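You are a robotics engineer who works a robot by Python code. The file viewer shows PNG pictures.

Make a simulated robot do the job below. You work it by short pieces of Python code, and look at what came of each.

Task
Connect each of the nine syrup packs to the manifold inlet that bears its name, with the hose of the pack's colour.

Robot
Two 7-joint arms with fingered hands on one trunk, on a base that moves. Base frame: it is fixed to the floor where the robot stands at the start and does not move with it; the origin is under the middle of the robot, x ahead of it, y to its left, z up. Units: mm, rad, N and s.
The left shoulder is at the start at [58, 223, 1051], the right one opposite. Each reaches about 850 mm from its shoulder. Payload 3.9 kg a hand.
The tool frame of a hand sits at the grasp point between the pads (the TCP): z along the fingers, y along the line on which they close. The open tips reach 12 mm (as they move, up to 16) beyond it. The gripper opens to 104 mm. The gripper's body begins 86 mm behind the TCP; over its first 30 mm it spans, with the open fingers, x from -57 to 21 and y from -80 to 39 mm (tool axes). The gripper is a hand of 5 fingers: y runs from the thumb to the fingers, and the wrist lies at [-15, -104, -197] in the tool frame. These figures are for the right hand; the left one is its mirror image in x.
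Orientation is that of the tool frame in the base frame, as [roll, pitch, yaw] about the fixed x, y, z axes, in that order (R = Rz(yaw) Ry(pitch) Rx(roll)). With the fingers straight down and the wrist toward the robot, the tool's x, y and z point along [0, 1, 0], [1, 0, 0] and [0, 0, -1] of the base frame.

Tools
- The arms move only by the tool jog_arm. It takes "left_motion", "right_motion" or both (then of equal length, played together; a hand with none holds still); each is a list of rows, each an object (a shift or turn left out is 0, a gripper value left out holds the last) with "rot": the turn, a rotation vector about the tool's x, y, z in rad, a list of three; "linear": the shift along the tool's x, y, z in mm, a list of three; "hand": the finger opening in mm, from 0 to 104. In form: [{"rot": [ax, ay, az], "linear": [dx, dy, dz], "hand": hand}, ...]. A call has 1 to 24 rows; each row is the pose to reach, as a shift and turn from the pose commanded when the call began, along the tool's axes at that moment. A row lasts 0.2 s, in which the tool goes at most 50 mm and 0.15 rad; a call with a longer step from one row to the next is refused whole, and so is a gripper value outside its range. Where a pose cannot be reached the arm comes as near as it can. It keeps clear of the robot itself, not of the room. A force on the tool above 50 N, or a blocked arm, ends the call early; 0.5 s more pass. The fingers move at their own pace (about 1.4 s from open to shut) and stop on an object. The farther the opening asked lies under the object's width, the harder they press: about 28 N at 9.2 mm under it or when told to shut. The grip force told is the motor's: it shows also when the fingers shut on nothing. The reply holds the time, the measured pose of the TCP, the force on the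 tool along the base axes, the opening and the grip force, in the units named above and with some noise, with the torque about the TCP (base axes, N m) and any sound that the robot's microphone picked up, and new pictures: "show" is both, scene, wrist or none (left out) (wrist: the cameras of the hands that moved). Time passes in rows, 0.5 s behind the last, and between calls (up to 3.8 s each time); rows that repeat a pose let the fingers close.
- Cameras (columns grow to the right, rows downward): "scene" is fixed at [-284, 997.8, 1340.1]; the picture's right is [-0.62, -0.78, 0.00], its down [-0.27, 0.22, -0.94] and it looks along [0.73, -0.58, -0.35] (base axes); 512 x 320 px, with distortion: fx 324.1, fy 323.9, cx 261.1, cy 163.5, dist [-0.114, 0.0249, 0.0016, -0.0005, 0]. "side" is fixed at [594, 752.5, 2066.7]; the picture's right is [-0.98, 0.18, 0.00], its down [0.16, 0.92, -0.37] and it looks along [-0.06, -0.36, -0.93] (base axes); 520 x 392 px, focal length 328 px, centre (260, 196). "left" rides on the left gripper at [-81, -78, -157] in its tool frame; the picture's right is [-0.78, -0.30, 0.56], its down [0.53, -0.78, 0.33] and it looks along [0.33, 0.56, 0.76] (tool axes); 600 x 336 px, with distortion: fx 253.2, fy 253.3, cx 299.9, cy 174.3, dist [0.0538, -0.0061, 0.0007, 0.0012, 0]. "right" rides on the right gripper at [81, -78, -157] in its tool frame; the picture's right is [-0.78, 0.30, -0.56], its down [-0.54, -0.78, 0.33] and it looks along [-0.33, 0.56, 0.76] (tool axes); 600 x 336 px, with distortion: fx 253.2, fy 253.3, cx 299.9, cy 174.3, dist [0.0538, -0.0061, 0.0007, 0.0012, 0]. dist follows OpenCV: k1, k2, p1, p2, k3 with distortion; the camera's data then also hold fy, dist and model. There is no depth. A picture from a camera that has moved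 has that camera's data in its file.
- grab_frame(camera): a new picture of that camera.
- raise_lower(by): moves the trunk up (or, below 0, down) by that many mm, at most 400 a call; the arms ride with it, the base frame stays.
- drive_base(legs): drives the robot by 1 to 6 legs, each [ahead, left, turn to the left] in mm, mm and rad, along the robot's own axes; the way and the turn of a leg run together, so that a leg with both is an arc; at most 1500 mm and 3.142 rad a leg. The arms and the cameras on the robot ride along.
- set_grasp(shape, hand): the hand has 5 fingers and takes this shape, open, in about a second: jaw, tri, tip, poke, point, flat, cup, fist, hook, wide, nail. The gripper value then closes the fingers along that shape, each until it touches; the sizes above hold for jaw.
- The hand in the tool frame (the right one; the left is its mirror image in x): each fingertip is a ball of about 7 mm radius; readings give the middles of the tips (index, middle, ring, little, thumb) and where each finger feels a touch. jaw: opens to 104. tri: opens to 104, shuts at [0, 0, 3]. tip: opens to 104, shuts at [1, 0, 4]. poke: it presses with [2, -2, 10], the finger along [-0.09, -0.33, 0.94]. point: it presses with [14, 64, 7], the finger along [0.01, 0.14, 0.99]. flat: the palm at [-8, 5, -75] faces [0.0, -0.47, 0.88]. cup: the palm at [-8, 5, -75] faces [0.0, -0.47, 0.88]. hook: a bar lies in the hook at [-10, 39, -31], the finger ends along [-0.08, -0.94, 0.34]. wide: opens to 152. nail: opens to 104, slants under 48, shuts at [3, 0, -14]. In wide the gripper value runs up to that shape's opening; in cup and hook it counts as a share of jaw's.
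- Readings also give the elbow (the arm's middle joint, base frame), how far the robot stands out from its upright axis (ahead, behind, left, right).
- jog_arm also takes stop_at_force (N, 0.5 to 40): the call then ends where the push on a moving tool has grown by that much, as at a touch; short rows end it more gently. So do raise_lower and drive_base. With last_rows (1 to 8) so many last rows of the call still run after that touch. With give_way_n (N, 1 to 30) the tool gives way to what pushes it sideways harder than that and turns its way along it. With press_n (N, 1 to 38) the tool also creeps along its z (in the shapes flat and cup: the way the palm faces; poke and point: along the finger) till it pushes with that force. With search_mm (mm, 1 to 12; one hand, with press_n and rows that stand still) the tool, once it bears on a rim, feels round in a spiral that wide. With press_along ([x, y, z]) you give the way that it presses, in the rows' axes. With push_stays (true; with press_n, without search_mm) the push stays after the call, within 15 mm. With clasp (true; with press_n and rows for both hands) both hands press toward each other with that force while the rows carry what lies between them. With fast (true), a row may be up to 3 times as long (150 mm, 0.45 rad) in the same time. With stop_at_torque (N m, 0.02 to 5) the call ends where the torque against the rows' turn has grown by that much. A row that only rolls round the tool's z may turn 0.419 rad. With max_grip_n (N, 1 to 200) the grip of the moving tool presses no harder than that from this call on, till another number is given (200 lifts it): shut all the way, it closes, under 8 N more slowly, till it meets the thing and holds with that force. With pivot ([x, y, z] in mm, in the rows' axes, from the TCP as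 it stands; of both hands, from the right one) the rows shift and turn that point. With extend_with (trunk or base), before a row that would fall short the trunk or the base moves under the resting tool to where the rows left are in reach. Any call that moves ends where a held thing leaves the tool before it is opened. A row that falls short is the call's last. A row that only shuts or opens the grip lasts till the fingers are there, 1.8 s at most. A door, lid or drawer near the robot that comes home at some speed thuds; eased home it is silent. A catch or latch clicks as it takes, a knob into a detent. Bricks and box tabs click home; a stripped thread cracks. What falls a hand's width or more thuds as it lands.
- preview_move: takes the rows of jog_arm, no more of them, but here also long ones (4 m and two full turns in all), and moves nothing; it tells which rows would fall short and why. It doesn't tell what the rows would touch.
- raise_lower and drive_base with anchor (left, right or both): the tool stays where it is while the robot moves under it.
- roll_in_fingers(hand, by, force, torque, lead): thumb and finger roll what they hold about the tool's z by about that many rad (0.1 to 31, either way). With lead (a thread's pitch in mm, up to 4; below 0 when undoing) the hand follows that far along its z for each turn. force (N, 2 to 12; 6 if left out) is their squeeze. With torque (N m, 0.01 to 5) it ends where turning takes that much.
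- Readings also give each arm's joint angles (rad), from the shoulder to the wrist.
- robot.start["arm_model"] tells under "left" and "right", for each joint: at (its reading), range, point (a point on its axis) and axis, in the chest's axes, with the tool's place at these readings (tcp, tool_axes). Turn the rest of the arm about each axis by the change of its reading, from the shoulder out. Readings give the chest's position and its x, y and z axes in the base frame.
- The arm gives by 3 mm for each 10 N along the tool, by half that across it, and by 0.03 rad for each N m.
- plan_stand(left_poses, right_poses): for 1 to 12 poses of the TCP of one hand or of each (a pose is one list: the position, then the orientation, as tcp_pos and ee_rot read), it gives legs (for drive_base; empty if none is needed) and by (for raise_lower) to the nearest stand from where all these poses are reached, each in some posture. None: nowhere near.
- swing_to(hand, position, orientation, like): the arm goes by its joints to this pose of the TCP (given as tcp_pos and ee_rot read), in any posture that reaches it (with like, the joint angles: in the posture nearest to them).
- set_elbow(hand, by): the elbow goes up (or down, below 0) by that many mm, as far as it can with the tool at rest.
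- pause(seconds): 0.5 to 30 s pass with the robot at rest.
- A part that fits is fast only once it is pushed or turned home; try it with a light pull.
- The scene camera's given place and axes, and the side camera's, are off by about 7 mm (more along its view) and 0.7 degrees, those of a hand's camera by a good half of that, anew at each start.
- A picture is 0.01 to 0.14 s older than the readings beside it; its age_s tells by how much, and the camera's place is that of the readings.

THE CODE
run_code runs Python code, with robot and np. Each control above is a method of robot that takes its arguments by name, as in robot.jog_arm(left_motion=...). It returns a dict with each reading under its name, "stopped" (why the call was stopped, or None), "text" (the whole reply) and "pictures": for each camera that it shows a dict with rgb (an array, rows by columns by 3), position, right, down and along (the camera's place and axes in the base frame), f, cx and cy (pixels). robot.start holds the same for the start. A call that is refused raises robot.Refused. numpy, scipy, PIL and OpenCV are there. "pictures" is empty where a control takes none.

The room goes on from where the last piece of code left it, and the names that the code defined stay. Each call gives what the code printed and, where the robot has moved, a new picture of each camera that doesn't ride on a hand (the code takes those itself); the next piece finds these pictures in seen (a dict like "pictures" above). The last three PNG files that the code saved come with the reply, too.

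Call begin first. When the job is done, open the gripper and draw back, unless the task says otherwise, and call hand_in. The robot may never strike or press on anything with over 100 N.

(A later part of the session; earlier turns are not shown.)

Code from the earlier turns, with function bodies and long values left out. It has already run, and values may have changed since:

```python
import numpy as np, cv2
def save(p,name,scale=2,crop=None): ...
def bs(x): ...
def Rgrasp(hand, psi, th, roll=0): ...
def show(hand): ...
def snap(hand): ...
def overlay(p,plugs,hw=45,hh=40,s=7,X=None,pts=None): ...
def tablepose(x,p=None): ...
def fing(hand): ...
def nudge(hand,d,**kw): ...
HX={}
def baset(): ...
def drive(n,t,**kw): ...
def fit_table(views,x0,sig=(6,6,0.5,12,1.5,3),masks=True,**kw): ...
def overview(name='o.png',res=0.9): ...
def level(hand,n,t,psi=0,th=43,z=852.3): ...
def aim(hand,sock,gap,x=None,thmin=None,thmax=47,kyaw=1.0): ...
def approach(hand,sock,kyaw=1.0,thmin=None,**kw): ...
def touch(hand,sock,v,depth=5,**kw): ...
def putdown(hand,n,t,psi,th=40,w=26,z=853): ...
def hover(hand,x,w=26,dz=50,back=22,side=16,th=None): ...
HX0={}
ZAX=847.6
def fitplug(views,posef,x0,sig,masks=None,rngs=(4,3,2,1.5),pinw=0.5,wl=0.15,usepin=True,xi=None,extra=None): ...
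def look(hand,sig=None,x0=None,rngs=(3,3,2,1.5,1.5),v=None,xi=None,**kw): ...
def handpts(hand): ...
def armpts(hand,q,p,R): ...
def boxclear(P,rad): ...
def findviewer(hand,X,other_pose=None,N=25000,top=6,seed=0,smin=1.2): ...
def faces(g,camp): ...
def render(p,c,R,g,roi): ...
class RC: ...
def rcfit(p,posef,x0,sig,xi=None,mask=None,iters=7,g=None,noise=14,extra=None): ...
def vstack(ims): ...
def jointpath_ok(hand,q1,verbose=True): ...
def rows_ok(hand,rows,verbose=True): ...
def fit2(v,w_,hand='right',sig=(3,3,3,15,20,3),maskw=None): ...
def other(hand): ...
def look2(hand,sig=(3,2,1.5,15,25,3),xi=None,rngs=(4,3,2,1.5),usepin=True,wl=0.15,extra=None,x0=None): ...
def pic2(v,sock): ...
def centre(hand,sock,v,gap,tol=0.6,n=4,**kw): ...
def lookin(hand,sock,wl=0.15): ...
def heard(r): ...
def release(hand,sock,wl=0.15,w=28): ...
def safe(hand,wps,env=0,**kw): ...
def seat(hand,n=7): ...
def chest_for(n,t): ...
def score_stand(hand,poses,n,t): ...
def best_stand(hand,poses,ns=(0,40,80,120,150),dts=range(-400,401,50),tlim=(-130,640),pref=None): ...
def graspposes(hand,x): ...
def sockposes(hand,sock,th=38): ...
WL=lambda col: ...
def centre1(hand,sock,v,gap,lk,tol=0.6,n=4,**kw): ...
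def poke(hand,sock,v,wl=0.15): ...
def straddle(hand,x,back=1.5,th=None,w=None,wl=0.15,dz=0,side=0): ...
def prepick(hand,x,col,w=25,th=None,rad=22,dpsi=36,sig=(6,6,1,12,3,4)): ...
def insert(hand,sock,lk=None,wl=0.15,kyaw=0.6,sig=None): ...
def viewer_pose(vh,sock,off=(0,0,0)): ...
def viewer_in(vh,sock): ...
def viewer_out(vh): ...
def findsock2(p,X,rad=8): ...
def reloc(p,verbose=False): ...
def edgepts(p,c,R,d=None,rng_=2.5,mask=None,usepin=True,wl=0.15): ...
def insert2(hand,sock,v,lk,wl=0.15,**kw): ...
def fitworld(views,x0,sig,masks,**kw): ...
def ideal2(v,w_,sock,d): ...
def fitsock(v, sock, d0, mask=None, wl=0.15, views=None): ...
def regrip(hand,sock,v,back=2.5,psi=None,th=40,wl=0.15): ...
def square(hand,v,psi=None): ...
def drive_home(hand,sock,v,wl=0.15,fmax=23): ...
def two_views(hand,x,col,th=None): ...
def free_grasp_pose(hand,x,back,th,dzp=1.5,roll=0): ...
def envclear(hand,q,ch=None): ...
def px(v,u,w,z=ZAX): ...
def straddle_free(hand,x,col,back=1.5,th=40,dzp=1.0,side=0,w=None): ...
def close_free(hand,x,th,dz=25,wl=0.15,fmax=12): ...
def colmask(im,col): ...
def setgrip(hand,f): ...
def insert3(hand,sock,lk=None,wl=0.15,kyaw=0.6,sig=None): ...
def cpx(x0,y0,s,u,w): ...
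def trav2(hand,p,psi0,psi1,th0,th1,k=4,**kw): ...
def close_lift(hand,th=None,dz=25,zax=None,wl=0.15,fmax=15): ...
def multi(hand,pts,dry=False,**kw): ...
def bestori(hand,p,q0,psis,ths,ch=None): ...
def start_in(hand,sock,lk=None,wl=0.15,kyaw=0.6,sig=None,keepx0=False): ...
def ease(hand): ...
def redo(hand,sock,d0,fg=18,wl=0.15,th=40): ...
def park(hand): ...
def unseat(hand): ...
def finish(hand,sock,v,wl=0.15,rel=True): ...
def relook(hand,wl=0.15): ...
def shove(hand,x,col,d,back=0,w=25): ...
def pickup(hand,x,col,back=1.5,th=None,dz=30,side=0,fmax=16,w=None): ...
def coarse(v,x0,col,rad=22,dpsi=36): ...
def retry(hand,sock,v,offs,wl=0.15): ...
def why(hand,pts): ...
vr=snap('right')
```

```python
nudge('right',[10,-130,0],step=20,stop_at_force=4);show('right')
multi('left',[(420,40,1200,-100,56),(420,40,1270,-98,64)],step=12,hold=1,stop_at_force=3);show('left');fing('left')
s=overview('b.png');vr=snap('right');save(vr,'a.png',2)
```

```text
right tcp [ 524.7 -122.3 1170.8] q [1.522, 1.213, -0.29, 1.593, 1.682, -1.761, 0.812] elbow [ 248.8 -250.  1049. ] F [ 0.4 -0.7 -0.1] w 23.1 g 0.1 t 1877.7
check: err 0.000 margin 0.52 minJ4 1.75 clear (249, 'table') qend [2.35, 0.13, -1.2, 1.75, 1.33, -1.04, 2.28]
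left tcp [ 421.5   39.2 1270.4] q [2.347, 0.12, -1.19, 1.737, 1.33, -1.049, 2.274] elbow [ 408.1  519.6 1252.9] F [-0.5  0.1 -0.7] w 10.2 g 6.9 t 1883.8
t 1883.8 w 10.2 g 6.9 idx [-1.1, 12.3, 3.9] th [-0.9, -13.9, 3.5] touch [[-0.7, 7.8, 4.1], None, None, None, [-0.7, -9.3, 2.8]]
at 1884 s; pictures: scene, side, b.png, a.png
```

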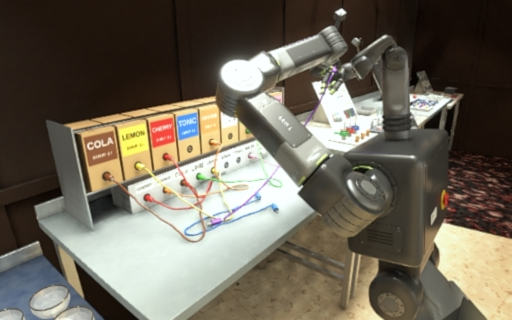

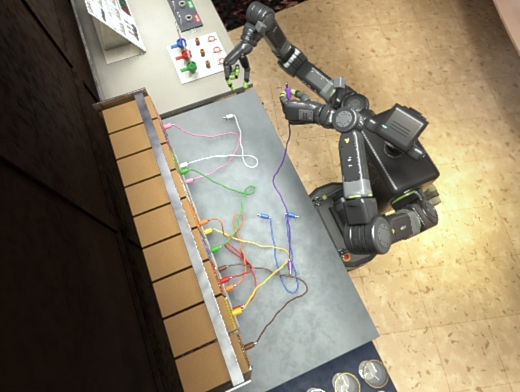

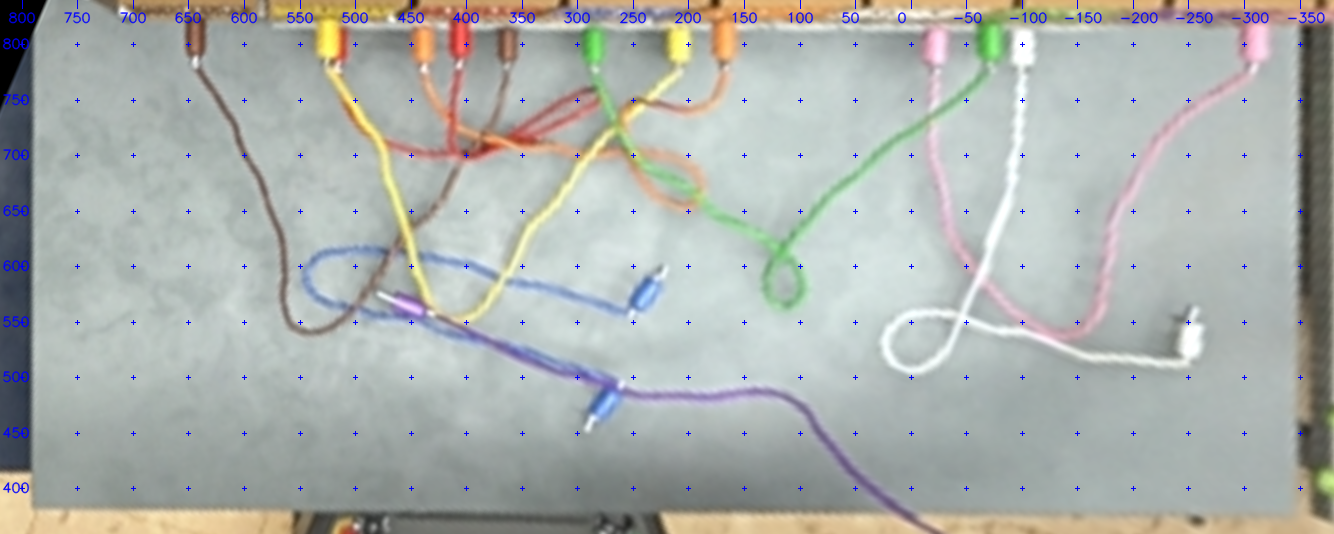

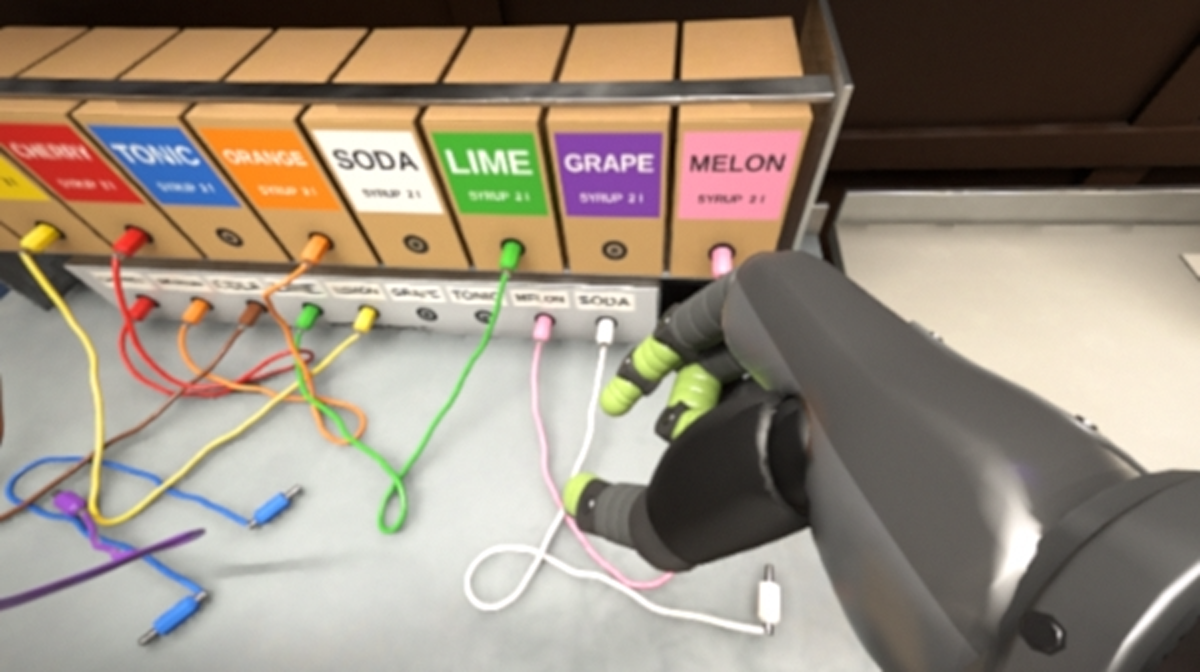

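```python
pts=[(440,150,1380,-95,75),(460,290,1490,-90,88),(460,380,1550,-85,95)]
print(multi('left',pts,dry=True))
multi('left',pts,step=15,hold=3,stop_at_force=3);show('left');fing('left')
s=overview('b.png');s2=robot.grab_frame(camera='scene')['pictures']['scene'];vr=snap('right');save(vr,'a.png',2)
```

```text
check: err 0.000 margin 0.51 minJ4 1.42 clear (259, 'table') qend [2.46, 0.69, -0.81, 1.42, 1.66, -1.18, 1.99]
True
check: err 0.000 margin 0.51 minJ4 1.42 clear (259, 'table') qend [2.46, 0.69, -0.81, 1.42, 1.66, -1.18, 1.99]
left tcp [ 460.2  379.5 1549.7] q [2.47, 0.674, -0.815, 1.414, 1.653, -1.185, 1.998] elbow [ 339.3  694.5 1241.7] F [-0.5  0.1 -0.5] w 10.5 g 7.6 t 1903.2
t 1903.2 w 10.5 g 7.6 idx [-1.1, 12.3, 3.9] th [-1.0, -14.7, 2.2] touch [[-0.8, 7.1, 3.9], None, None, None, [-1.4, -8.9, 3.0]]
at 1905 s; pictures: scene, side, b.png, a.png
```

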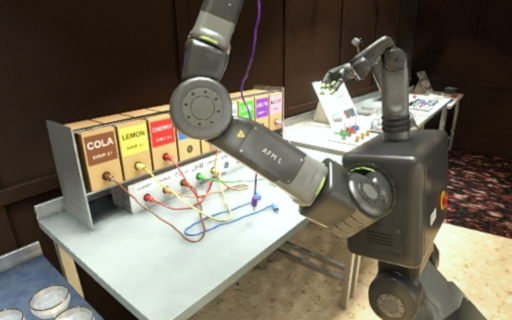

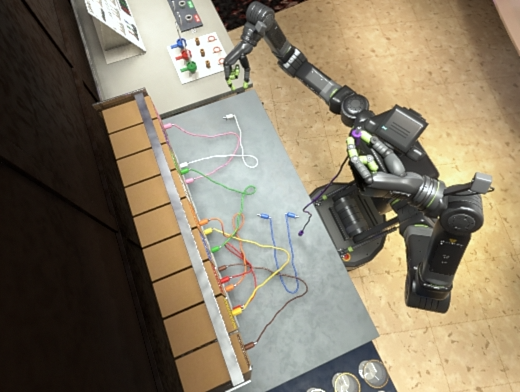

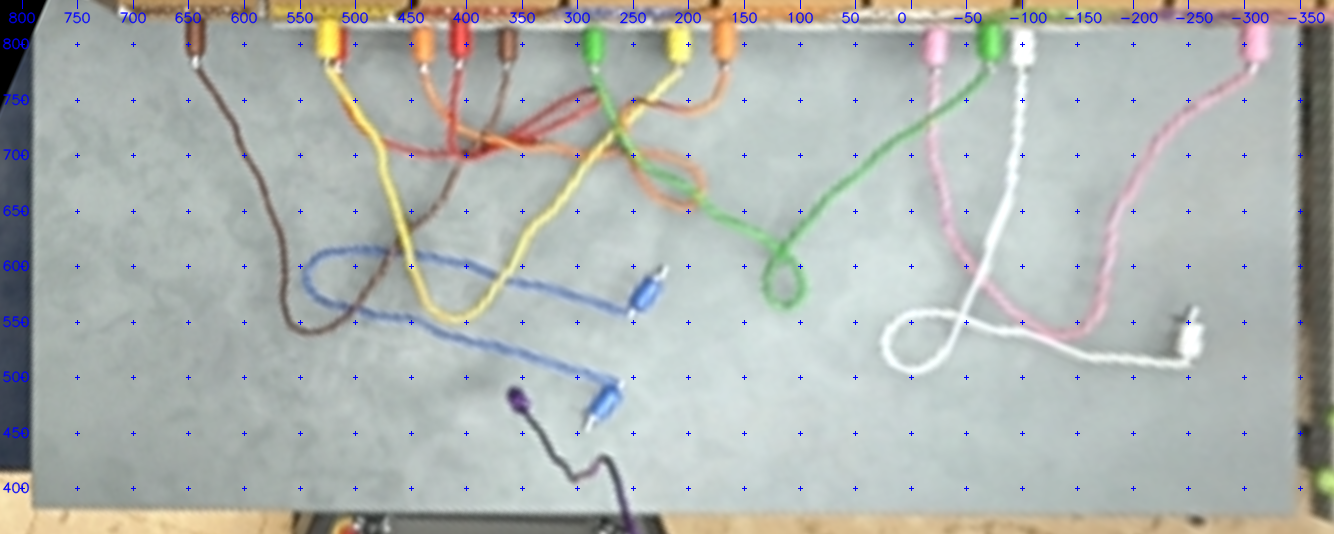

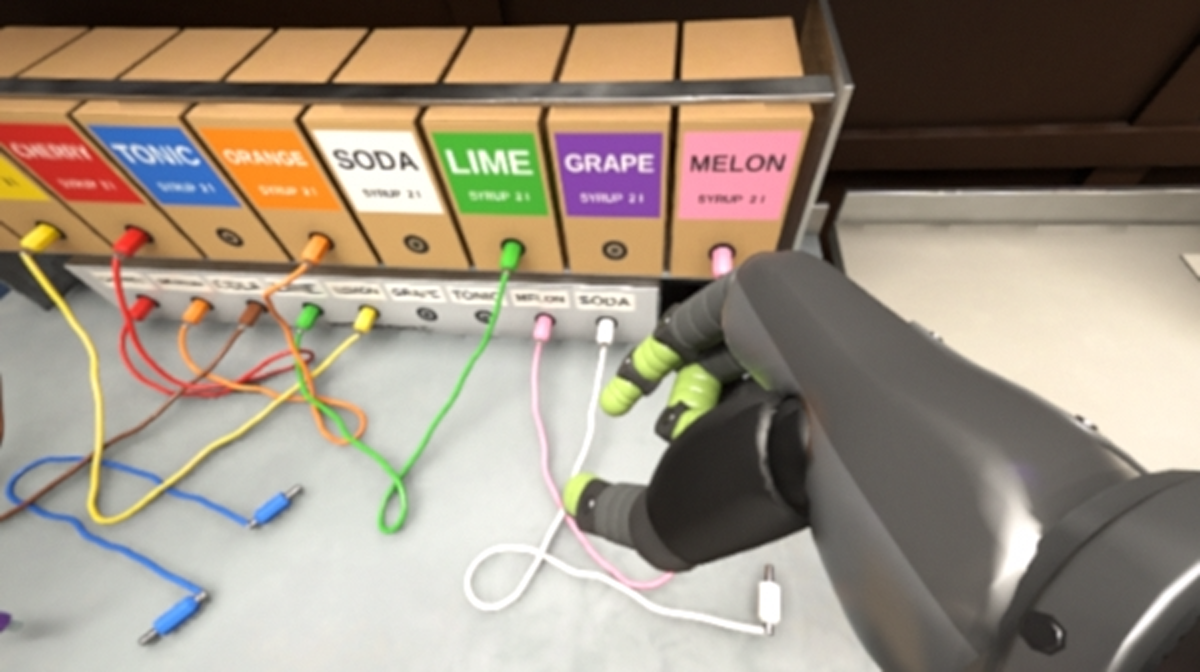

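```python
pts=[(440,480,1550,-85,95),(440,480,1510,-85,92),(445,420,1440,-85,85),(455,320,1320,-85,68),(480,230,1190,-80,50),(540,180,1070,-75,38),(630,165,970,-65,32)]
print(multi('left',pts,dry=True))
why('left',pts)
```

```text
check: err 0.000 margin 0.41 minJ4 1.34 clear (200, 'table') qend [2.01, 0.17, -1.64, 1.72, 1.01, -1.39, 2.29]
True
[ 453.  413. 1550.] 0.0 (246, 'table', 20) 22
[ 447.  447. 1550.] 0.0 (245, 'table', 20) 22
[ 440.  480. 1550.] 0.0 (245, 'table', 20) 22
[ 440.  480. 1510.] 0.0 (237, 'table', 20) 22
[ 442.  460. 1487.] 0.0 (234, 'table', 20) 22
[ 443.  440. 1463.] 0.0 (231, 'table', 20) 22
[ 445.  420. 1440.] 0.0 (229, 'table', 20) 22
[ 447.  395. 1410.] 0.0 (227, 'table', 20) 22
[ 450.  370. 1380.] 0.0 (226, 'table', 20) 22
[ 452.  345. 1350.] 0.0 (225, 'table', 20) 22
[ 455.  320. 1320.] 0.0 (224, 'table', 20) 22
[ 461.  297. 1288.] 0.0 (224, 'table', 20) 22
[ 467.  275. 1255.] 0.0 (224, 'table', 20) 22
[ 474.  252. 1222.] 0.0 (224, 'table', 20) 22
[ 480.  230. 1190.] 0.0 (224, 'table', 20) 22
[ 495.  217. 1160.] 0.0 (221, 'table', 20) 22
[ 510.  205. 1130.] 0.0 (217, 'table', 20) 22
[ 525.  192. 1100.] 0.0 (213, 'table', 20) 22
[ 540.  180. 1070.] 0.0 (192, 'table', 1) 22
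[ 562.  176. 1045.] 0.0 (167, 'table', 1) 22
[ 585.  172. 1020.] 0.0 (142, 'table', 1) 22
[607. 169. 995.] 0.0 (117, 'table', 1) 22
[630. 165. 970.] 0.0 (91, 'table', 1) 22
at 1905 s; pictures: none, as the robot has not moved
```

```python
multi('left',pts[:1],step=15,hold=4,stop_at_force=3)
multi('left',pts[1:],step=20,hold=2,stop_at_force=3);show('left');fing('left')
s=overview('b.png');vl=snap('left');save(vl,'a.png',2)
```

```text
check: err 0.000 margin 0.50 minJ4 1.34 clear (264, 'table') qend [2.46, 0.83, -0.72, 1.34, 1.8, -1.32, 1.83]
check: err 0.000 margin 0.40 minJ4 1.48 clear (201, 'table') qend [1.99, 0.17, -1.64, 1.72, 1.0, -1.39, 2.29]
left tcp [629.8 162.6 969.1] q [2.023, 0.161, -1.656, 1.719, 1.019, -1.379, 2.311] elbow [ 461.3  528.7 1147.6] F [-0.5  0.1  0.3] w 13.1 g 6.9 t 1944.6
t 1944.6 w 13.1 g 6.9 idx [-1.1, 12.3, 3.9] th [0.2, -15.7, 3.2] touch [[-0.9, 7.1, 4.0], None, None, None, [0.0, -10.1, 3.7]]
at 1945 s; pictures: scene, side, b.png, a.png
```

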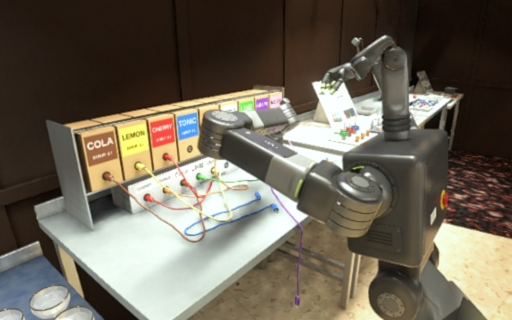

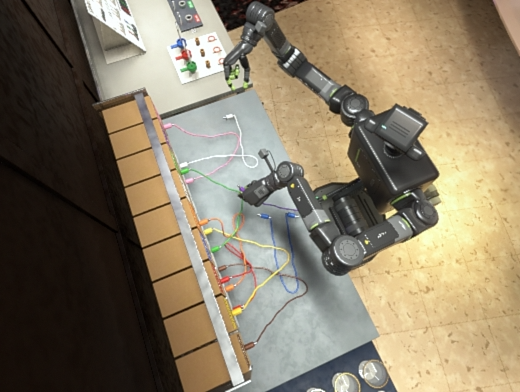

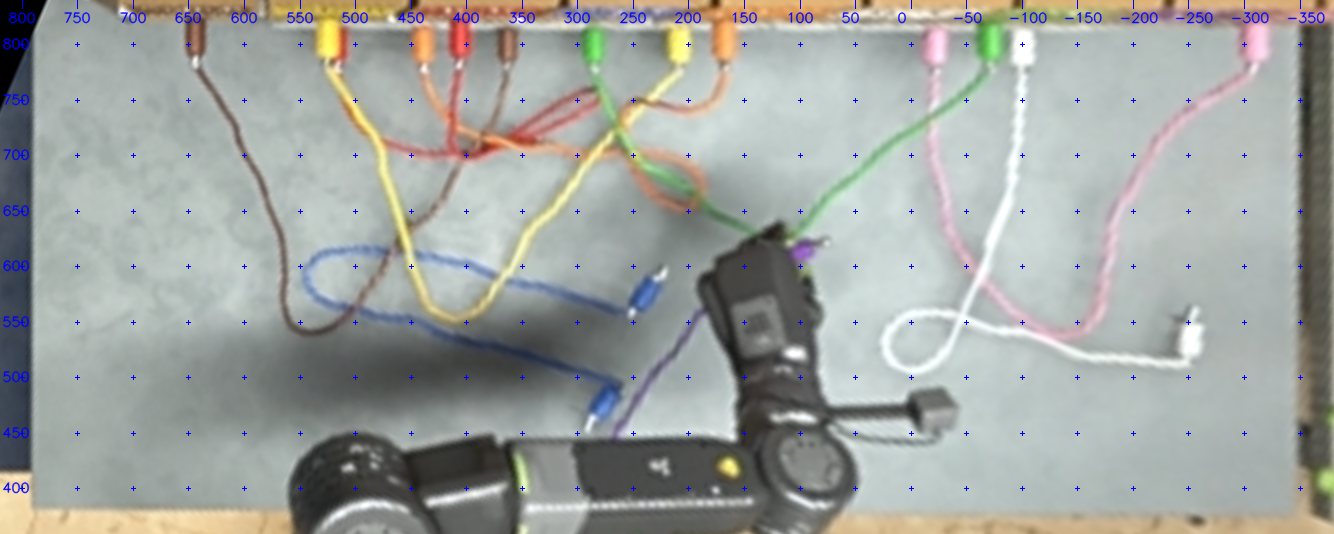

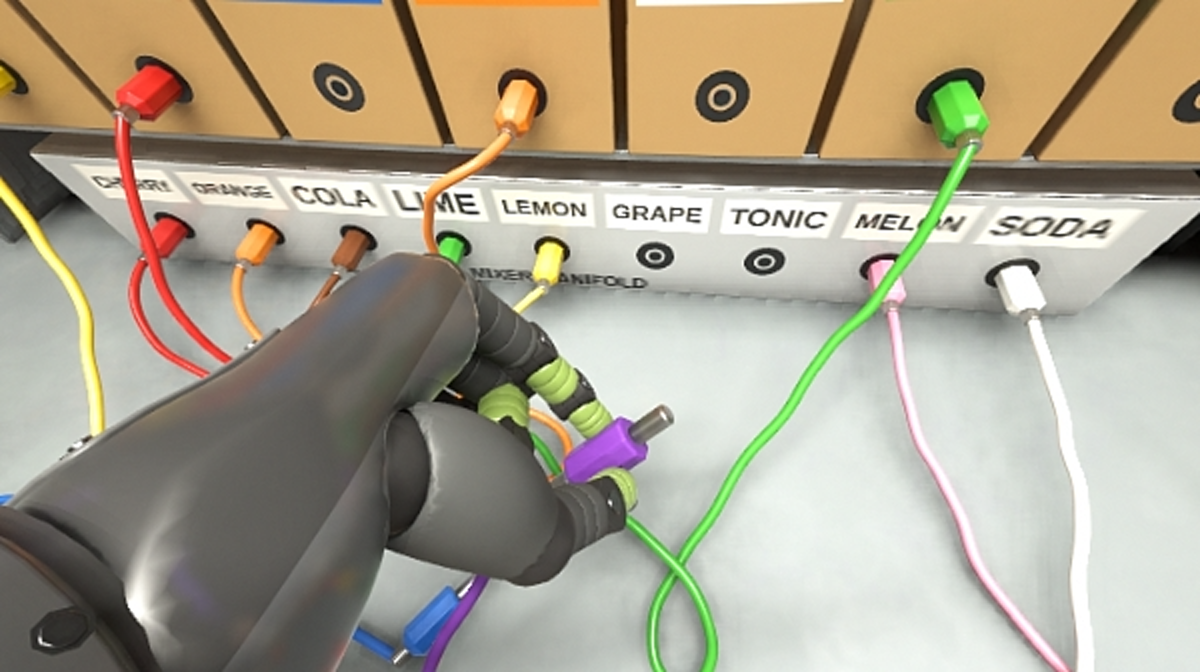

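```python
pts=[(560,200,1100,-75,40),(500,260,1250,-85,60),(460,310,1400,-85,80),(450,330,1500,-85,92),(450,340,1575,-85,95)]
print(multi('left',pts,dry=True))
multi('left',pts,step=14,hold=3,stop_at_force=3);show('left');fing('left')
s=overview('b.png')
```

```text
check: err 0.000 margin 0.41 minJ4 1.34 clear (210, 'table') qend [2.56, 0.59, -0.88, 1.34, 1.63, -1.17, 2.04]
True
check: err 0.000 margin 0.41 minJ4 1.34 clear (210, 'table') qend [2.56, 0.59, -0.88, 1.34, 1.63, -1.17, 2.04]
left tcp [ 449.7  341.9 1574.9] q [2.541, 0.565, -0.845, 1.33, 1.611, -1.189, 2.042] elbow [ 334.8  664.  1271.9] F [-0.2 -0.5 -0.3] w 13.5 g 7.4 t 1974.4
t 1974.4 w 13.5 g 7.4 idx [-1.1, 12.3, 3.9] th [-1.9, -15.4, 2.6] touch [[-0.9, 7.6, 4.5], None, None, None, [-1.1, -9.2, 2.6]]
at 1975 s; pictures: scene, side, b.png
```

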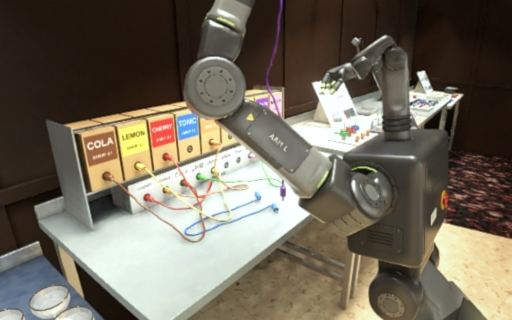

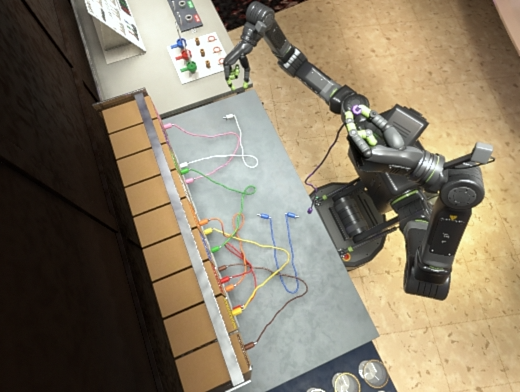

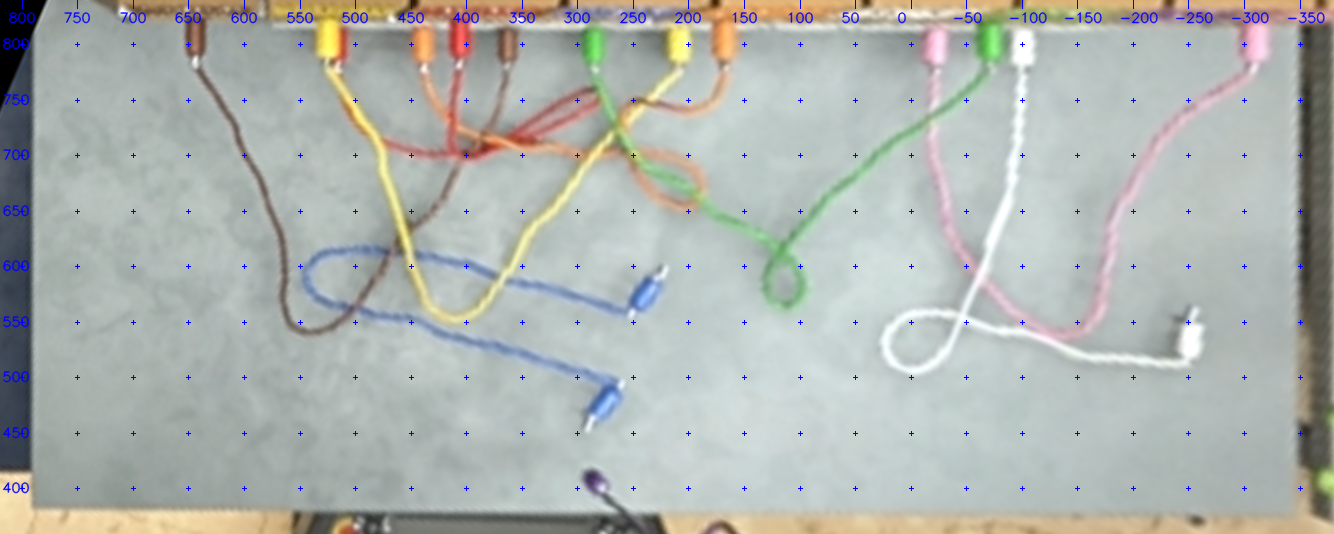

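```python
pts=[(480,520,1570,-85,95),(510,690,1550,-85,95)]
pts2=[(515,680,1490,-85,92),(535,590,1465,-85,88),(560,490,1405,-85,80),(590,400,1355,-85,72),(615,320,1290,-85,62),(645,205,1135,-80,45),(660,150,980,-70,34)]
print(multi('left',pts+pts2,dry=True))
multi('left',pts,step=18,hold=5,stop_at_force=3);show('left');fing('left')
multi('left',pts2[:4],step=15,hold=2,stop_at_force=3);show('left');fing('left')
s=overview('b.png')
```

```text
check: err 0.060 margin 0.30 minJ4 0.37 clear (176, 'table') qend [1.84, 0.16, -1.46, 1.6, 0.9, -1.37, 2.06]
False
check: err 0.060 margin 0.30 minJ4 0.37 clear (270, 'table') qend [2.67, 0.76, -0.66, 0.37, 1.74, -1.67, 1.08]
Traceback (most recent call last):
  File "code243", line 4, in <module>
    multi('left',pts,step=18,hold=5,stop_at_force=3);show('left');fing('left')
    ~~~~~^^^^^^^^^^^^^^^^^^^^^^^^^^^^^^^^^^^^^^^^^^^
  File "code136", line 5, in multi
    if not ok: raise RuntimeError('check')
               ^^^^^^^^^^^^^^^^^^^^^^^^^^^
RuntimeError: check
at 1975 s; pictures: none, as the robot has not moved
```

```python
drive(100,450,stop_at_force=5);show('left')
pts=[(510,680,1555,-85,95)]
pts2=[(515,675,1490,-85,92),(535,590,1465,-85,88),(560,490,1405,-85,80),(590,400,1355,-85,72),(615,320,1290,-85,62),(645,205,1135,-85,45),(660,150,980,-80,34)]
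ok=multi('left',pts+pts2,dry=True);print(ok)
if ok:
    multi('left',pts,step=18,hold=5,stop_at_force=3);show('left');fing('left')
    multi('left',pts2[:4],step=15,hold=2,stop_at_force=3);show('left');fing('left')
s=overview('b.png')
```

```text
base [103.8 451.    0. ] -1.42
left tcp [ 465.8  508.9 1574.3] q [2.543, 0.564, -0.846, 1.33, 1.609, -1.189, 2.042] elbow [ 353.7  829.1 1269.3] F [ 0.2 -0.1 -0.5] w 11.4 g 7.3 t 1983.2
check: err 0.000 margin 0.10 minJ4 1.06 clear (191, 'table') qend [1.97, -0.3, -1.62, 1.06, 1.1, -1.1, 1.94]
True
check: err 0.000 margin 0.46 minJ4 1.13 clear (248, 'glass') qend [2.43, 0.79, -0.72, 1.13, 1.81, -1.33, 1.62]
left tcp [ 510.6  682.6 1554.6] q [2.419, 0.777, -0.7, 1.133, 1.798, -1.34, 1.625] elbow [ 345.3  891.3 1225.3] F [ 0.5 -0.7  0.3] w 12.0 g 7.6 t 1992.5
t 1992.5 w 12.0 g 7.6 idx [-1.1, 12.3, 3.9] th [-0.5, -14.7, 2.8] touch [[-0.6, 7.1, 3.7], None, None, None, [-0.4, -9.9, 2.8]]
check: err 0.000 margin 0.64 minJ4 1.28 clear (222, 'glass') qend [2.2, 0.5, -1.02, 1.6, 1.44, -1.11, 1.92]
left tcp [ 591.   399.1 1356.5] q [2.213, 0.49, -1.026, 1.588, 1.435, -1.114, 1.922] elbow [ 426.9  803.5 1200. ] F [ 0.6 -0.4 -0.3] w 12.1 g 7.5 t 2009.6
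t 2009.6 w 12.1 g 7.5 idx [-1.1, 12.3, 3.9] th [-1.0, -13.7, 2.8] touch [[-1.0, 7.6, 3.8], None, None, None, [0.3, -8.5, 3.0]]
at 2010 s; pictures: scene, side, b.png
```

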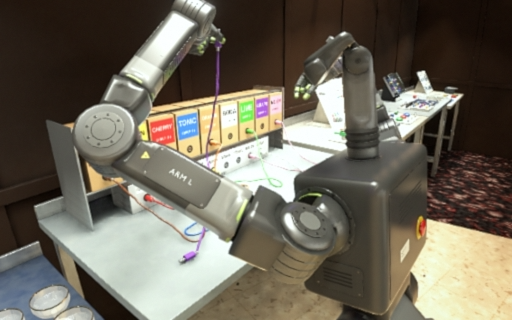

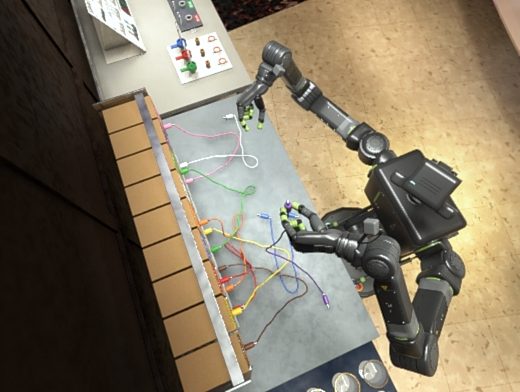

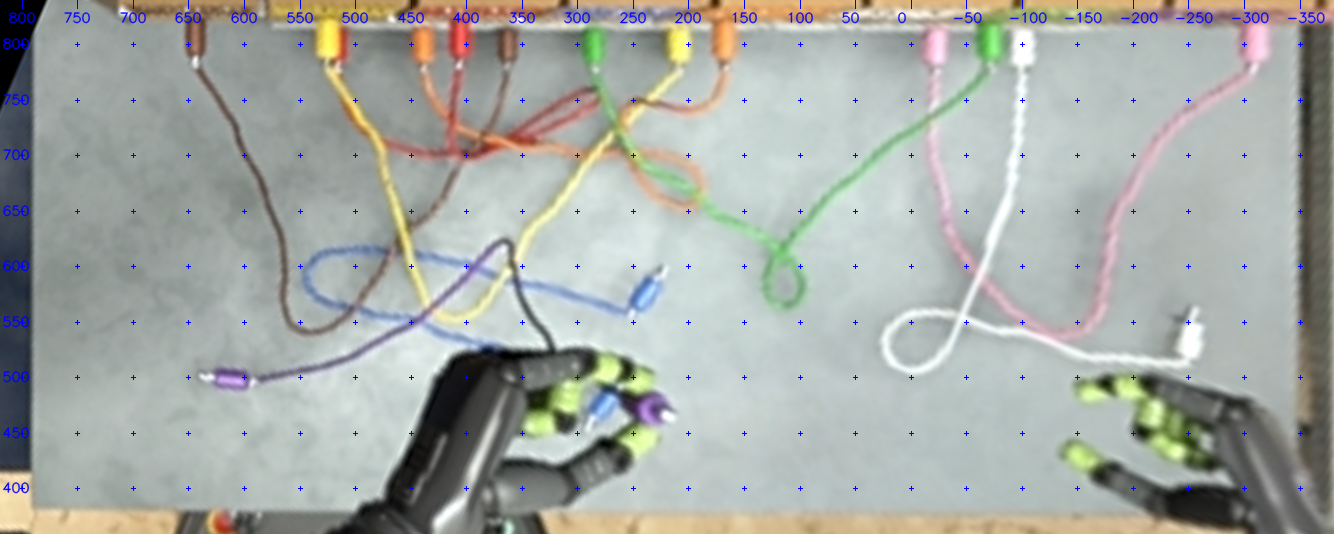

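```python
drive(80,250,anchor='left');show('left');show('right')
pts=[(615,320,1290,-85,62),(640,215,1135,-80,45),(660,155,980,-65,34)]
print(multi('left',pts,dry=True))
multi('left',pts,step=15,hold=2,stop_at_force=3);show('left');fing('left')
s=overview('b.png')
ps=[(bs([720,140,880]),Rgrasp('left',0,40)),(bs([720,140,852]),Rgrasp('left',0,40))]+sockposes('left','mGRAPE')
print(best_stand('left',ps,ns=(0,40,80),tlim=(-480,200)))
```

```text
base [ 77.3 249.6   0. ] -1.76
left tcp [ 591.1  395.2 1357.2] q [2.072, 0.843, -0.833, 1.497, 1.745, -1.236, 1.449] elbow [ 353.4  699.9 1147.7] F [-0.3 -0.3 -0.4] w 12.1 g 7.2 t 2014.6
right tcp [ 515.5 -156.3 1171.5] q [1.491, 1.211, -0.264, 1.597, 1.677, -1.759, 0.808] elbow [ 241.  -283.1 1048. ] F [ 1.3 -0.5 -0.4] w 23.1 g 0.1 t 2014.6
check: err 0.000 margin 0.61 minJ4 1.53 clear (184, 'table') qend [1.87, 0.25, -1.5, 1.67, 0.91, -1.4, 2.14]
True
check: err 0.000 margin 0.61 minJ4 1.53 clear (184, 'table') qend [1.87, 0.25, -1.5, 1.67, 0.91, -1.4, 2.14]
left tcp [659.  155.9 980.2] q [1.859, 0.248, -1.489, 1.676, 0.901, -1.412, 2.126] elbow [ 462.2  523.7 1104.9] F [-0.2 -0.2 -0.3] w 12.2 g 7.4 t 2034.0
t 2034.0 w 12.2 g 7.4 idx [-1.1, 12.3, 3.9] th [-0.2, -13.9, 3.5] touch [[-0.9, 7.5, 4.0], None, None, None, [-0.3, -8.6, 3.5]]
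[(0.3, 40, -53), (0.3, 40, -103), (np.float64(0.26), 40, -3), (0.3, 80, -153), (0.3, 40, -153)]
(40, np.float64(-52.92256965575112))
at 2034 s; pictures: scene, side, b.png
```

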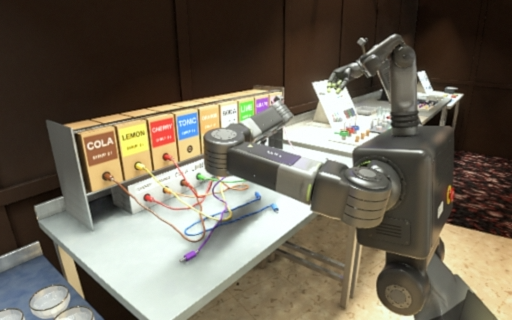

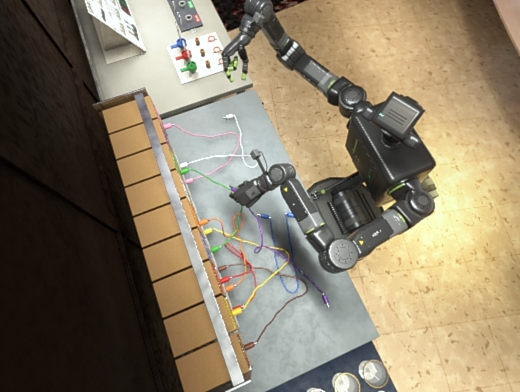

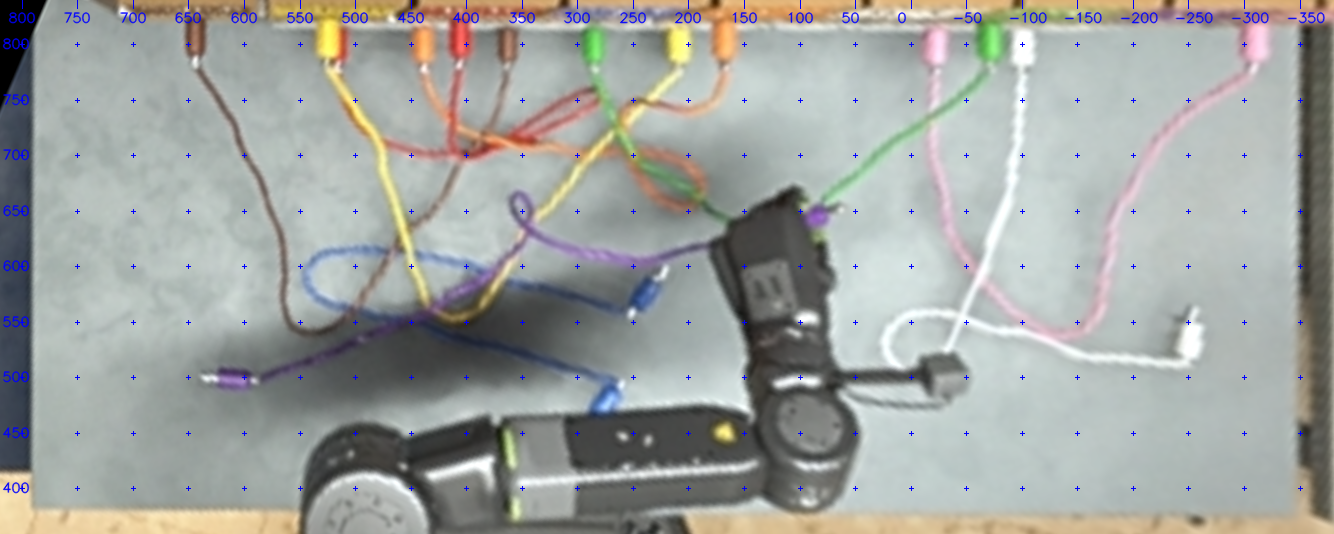

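```python
drive(60,-120,anchor='left');show('left');show('right')
pts=[(700,148,940,-40,36),(735,145,890,-12,38)]
print(multi('left',pts,dry=True))
multi('left',pts,step=12,hold=1,stop_at_force=3);show('left');fing('left')
v=reloc(snap('left'));save(v,'a.png',2)
```

```text
base [  65.  -115.6    0. ] 0.13
left tcp [659.3 156.4 980.6] q [1.782, 1.129, -1.396, 1.82, 1.225, -1.04, 1.407] elbow [ 270.5  397.6 1072.9] F [ 0.8 -0.6  0.3] w 12.2 g 7.5 t 2045.0
right tcp [ 512.  -506.3 1171.2] q [1.48, 1.213, -0.26, 1.599, 1.677, -1.754, 0.806] elbow [ 238.1 -643.4 1048.6] F [-0.4  0.7  0.2] w 23.1 g 0.0 t 2045.0
check: err 0.000 margin 0.42 minJ4 1.60 clear (103, 'rack') qend [1.64, 0.68, -1.52, 1.6, 0.61, -1.59, 2.51]
True
check: err 0.000 margin 0.42 minJ4 1.60 clear (103, 'rack') qend [1.64, 0.68, -1.52, 1.6, 0.61, -1.59, 2.51]
left tcp [734.5 143.3 889.9] q [1.646, 0.677, -1.518, 1.606, 0.616, -1.595, 2.499] elbow [ 384.7  297.7 1037.2] F [ 0.9 -0.5 -0.8] w 12.2 g 7.1 t 2050.6
t 2050.6 w 12.2 g 7.1 idx [-1.1, 12.3, 3.9] th [-1.0, -14.0, 2.2] touch [[-0.9, 7.9, 4.0], None, None, None, [-1.2, -8.2, 3.0]]
at 2051 s; pictures: scene, side, a.png
```

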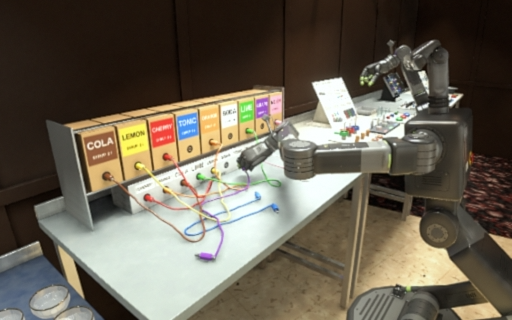

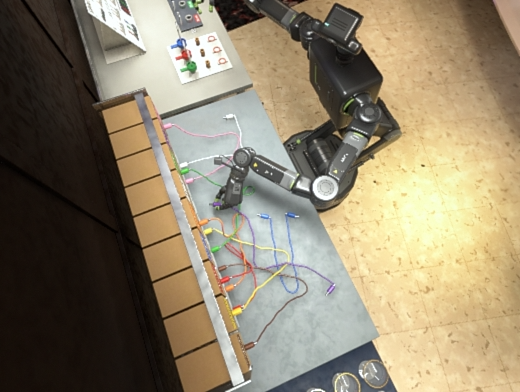

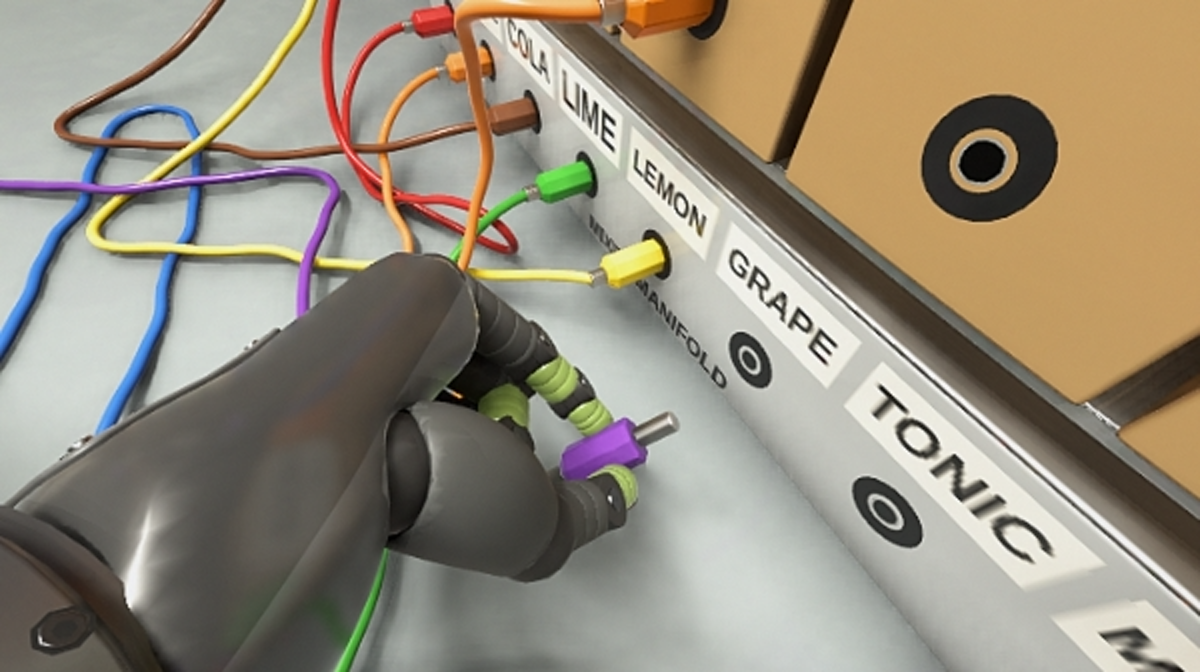

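```python
v=level('left',738,147,psi=-5,th=41)
im=[overlay(v,[v['plug']],60,50,5)]
HX0['left']=HX['left'].copy();HX0['left'][5]=0
nudge('left',[0,0,28],step=8,hold=1);fing('left')
v=relook('left');im.append(overlay(v,[v['plug']],60,50,5))
save(np.hstack(im),'a.png',1)
```

```text
left tcp [737.9 146.9 850.8] q [1.559, 0.62, -1.529, 1.546, 0.517, -1.634, 2.658] elbow [ 392.1  285.8 1012.4] F [0.3 0.9 1.3] w 12.0 g 7.4 t 2054.1
t 2054.1 w 12.0 g 7.4 idx [-1.4, 9.0, 2.5] th [0.1, -11.9, 2.7] touch [[-0.9, 8.1, 3.1], None, None, None, [0.2, -8.9, 1.9]]
ns 2 inhand [-0.2 -1.  -0.8 -7.8 -0.9 -0.3] fit 0.13 75 | tip [769.  139.5 847.7] yaw -12.8 pitch -0.1
t 2055.5 w 11.9 g 7.4 idx [-1.4, 9.0, 2.5] th [1.2, -12.2, 1.3] touch [[-1.6, 6.8, 3.6], None, None, None, [0.2, -9.1, 2.4]]
ns 3 inhand [-0.7 -1.6 -0.7 -9.5  0.6  0. ] fit 0.11 92 | tip [767.7 139.1 877.1] yaw -14.5 pitch 1.5
at 2055 s; pictures: scene, side, a.png
```

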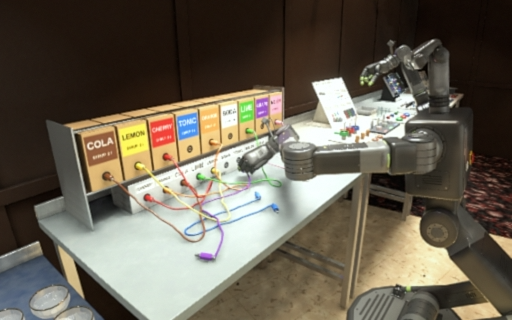

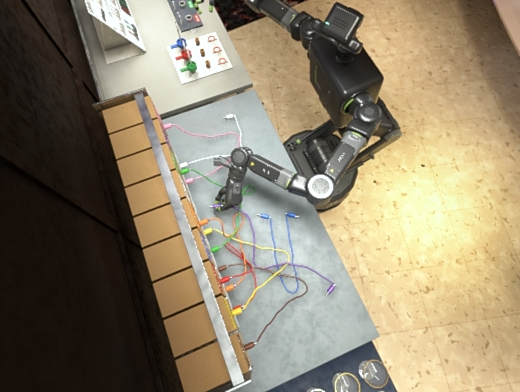

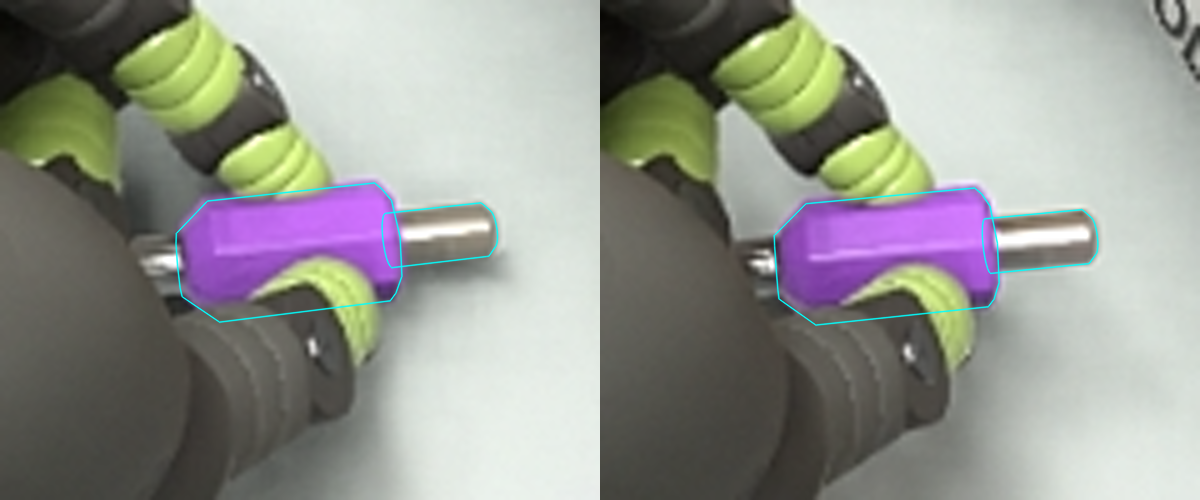

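```python
v=reloc(putdown('left',740,148,3,th=40))
x=np.array([740,148,ZAX,-6,0,0.])
x=coarse(v,x,'purple',rad=22,dpsi=44)
x,E=fit_table([v],x,sig=(6,6,1,12,3,4));print(x)
save(overlay(v,[tablepose(x)],80,60,5),'b.png',1)
```

```text
left tcp [740.3 146.6 854.5] q [1.578, 0.543, -1.532, 1.45, 0.562, -1.735, 2.717] elbow [ 405.6  264.3 1013.5] F [-0.7 -0.5 -0.1] w 12.3 g 7.1 t 2059.5
t 2059.5 w 12.3 g 7.1 idx [-1.4, 9.0, 2.5] th [0.2, -11.6, 2.8] touch [[-0.8, 7.8, 2.8], None, None, None, [-0.6, -9.0, 2.0]]
t 2060.8 w 26.4 g 0.0 idx [-0.3, 20.9, 4.8] th [0.0, -20.7, 3.1] touch None
coarse [  0.6 736.5 142.  -30. ]
plug [738.1 140.4 847.4 -30.7  -1.   -0.1] [ 0.1 78. ] sd [0.3 0.4 0.9 1.2 2.6 4. ]
[738.1 140.4 847.4 -30.7  -1.   -0.1]
at 2062 s; pictures: scene, side, b.png
```

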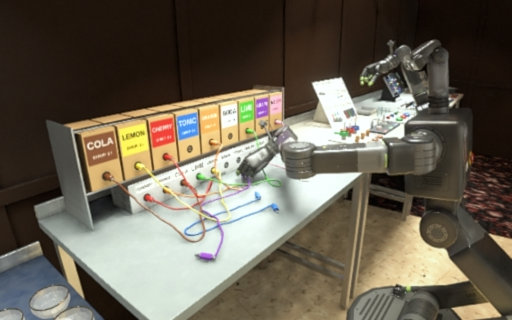

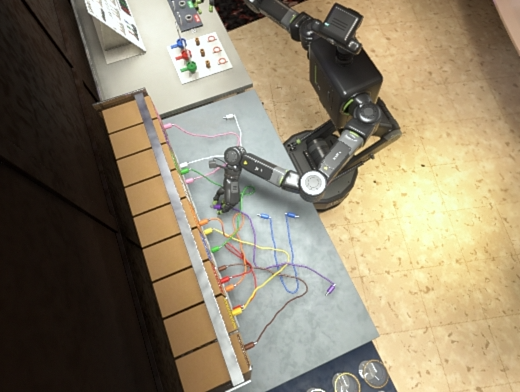

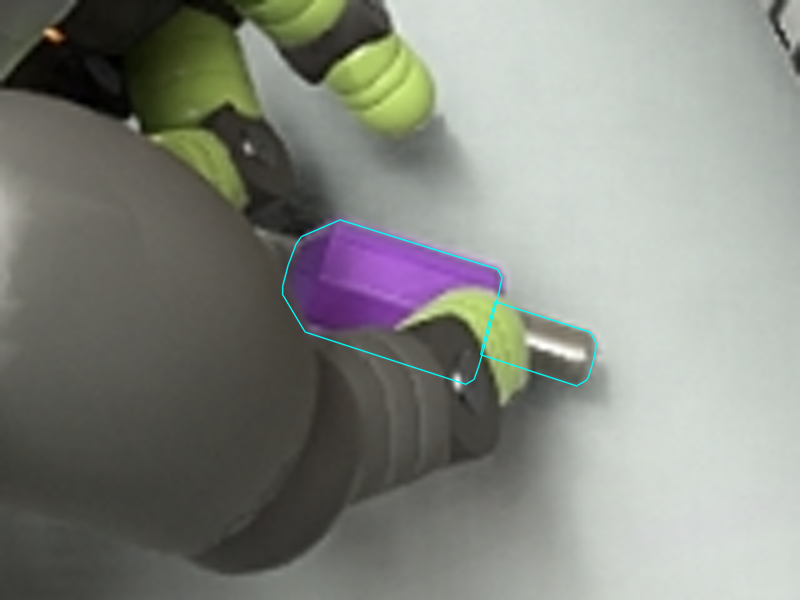

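```python
nudge('left',[0,0,8],step=8)
ok=pickup('left',x,'purple',th=37,dz=28);print(ok);show('left')
```

```text
plug [738.5 140.  847.3 -30.9  -2.7  -0.1] [  0.1 116. ] sd [0.2 0.1 0.3 0.8 1.6 1.9]
corr [ -0.5  -1.7 -13.3]
left tcp [735.5 141.4 853.8] q [1.574, 0.806, -1.531, 1.658, 0.597, -1.251, 2.281] elbow [ 350.5  333.8 1022.2] F [ 0.  -0.8  0.4] w 26.1 g 0.0 t 2066.7
t 2066.7 w 26.1 g 0.0 idx [-0.6, 20.1, 4.3] th [0.0, -20.7, 3.1] touch None
seat z 853.2 F [ 0.1 -0.   0.6] [None, None, None, None, [5.8, -22.5, 10.5]]
t 2069.9 w 9.8 g 7.0 idx [-1.1, 12.8, 4.6] th [-0.1, -14.8, 3.3] touch [[-0.6, 6.5, 4.1], None, None, None, [0.2, -10.0, 3.5]]
tool z 852.401956076406 tcp z 853.5
ns 2 inhand [ 1.4 -0.7 -2.  -5.4  1.7  0.1] fit 0.15 83 | tip [761.7 121.4 847. ] yaw -36.4 pitch -1.1
ns 2 inhand [ 1.4 -0.7 -2.  -5.4  1.7  0.1] fit 0.15 83 | tip [761.7 121.4 847. ] yaw -36.4 pitch -1.1
t 2072.1 w 9.8 g 6.6 idx [-1.1, 12.8, 4.6] th [-0.1, -14.8, 3.3] touch [[-0.2, 6.7, 3.7], None, None, None, [0.1, -9.9, 2.7]]
ns 2 inhand [ 1.6 -0.7 -2.  -3.8 -1.3  0.1] fit 0.09 94 | tip [763.  122.6 873.5] yaw -34.7 pitch -4.3
True
left tcp [737.2 141.5 881.9] q [1.639, 0.813, -1.532, 1.672, 0.653, -1.283, 2.253] elbow [ 354.3  336.  1037.1] F [-0.5  0.1 -0.5] w 9.8 g 6.6 t 2072.1
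at 2072 s; pictures: scene, side, a.png
```

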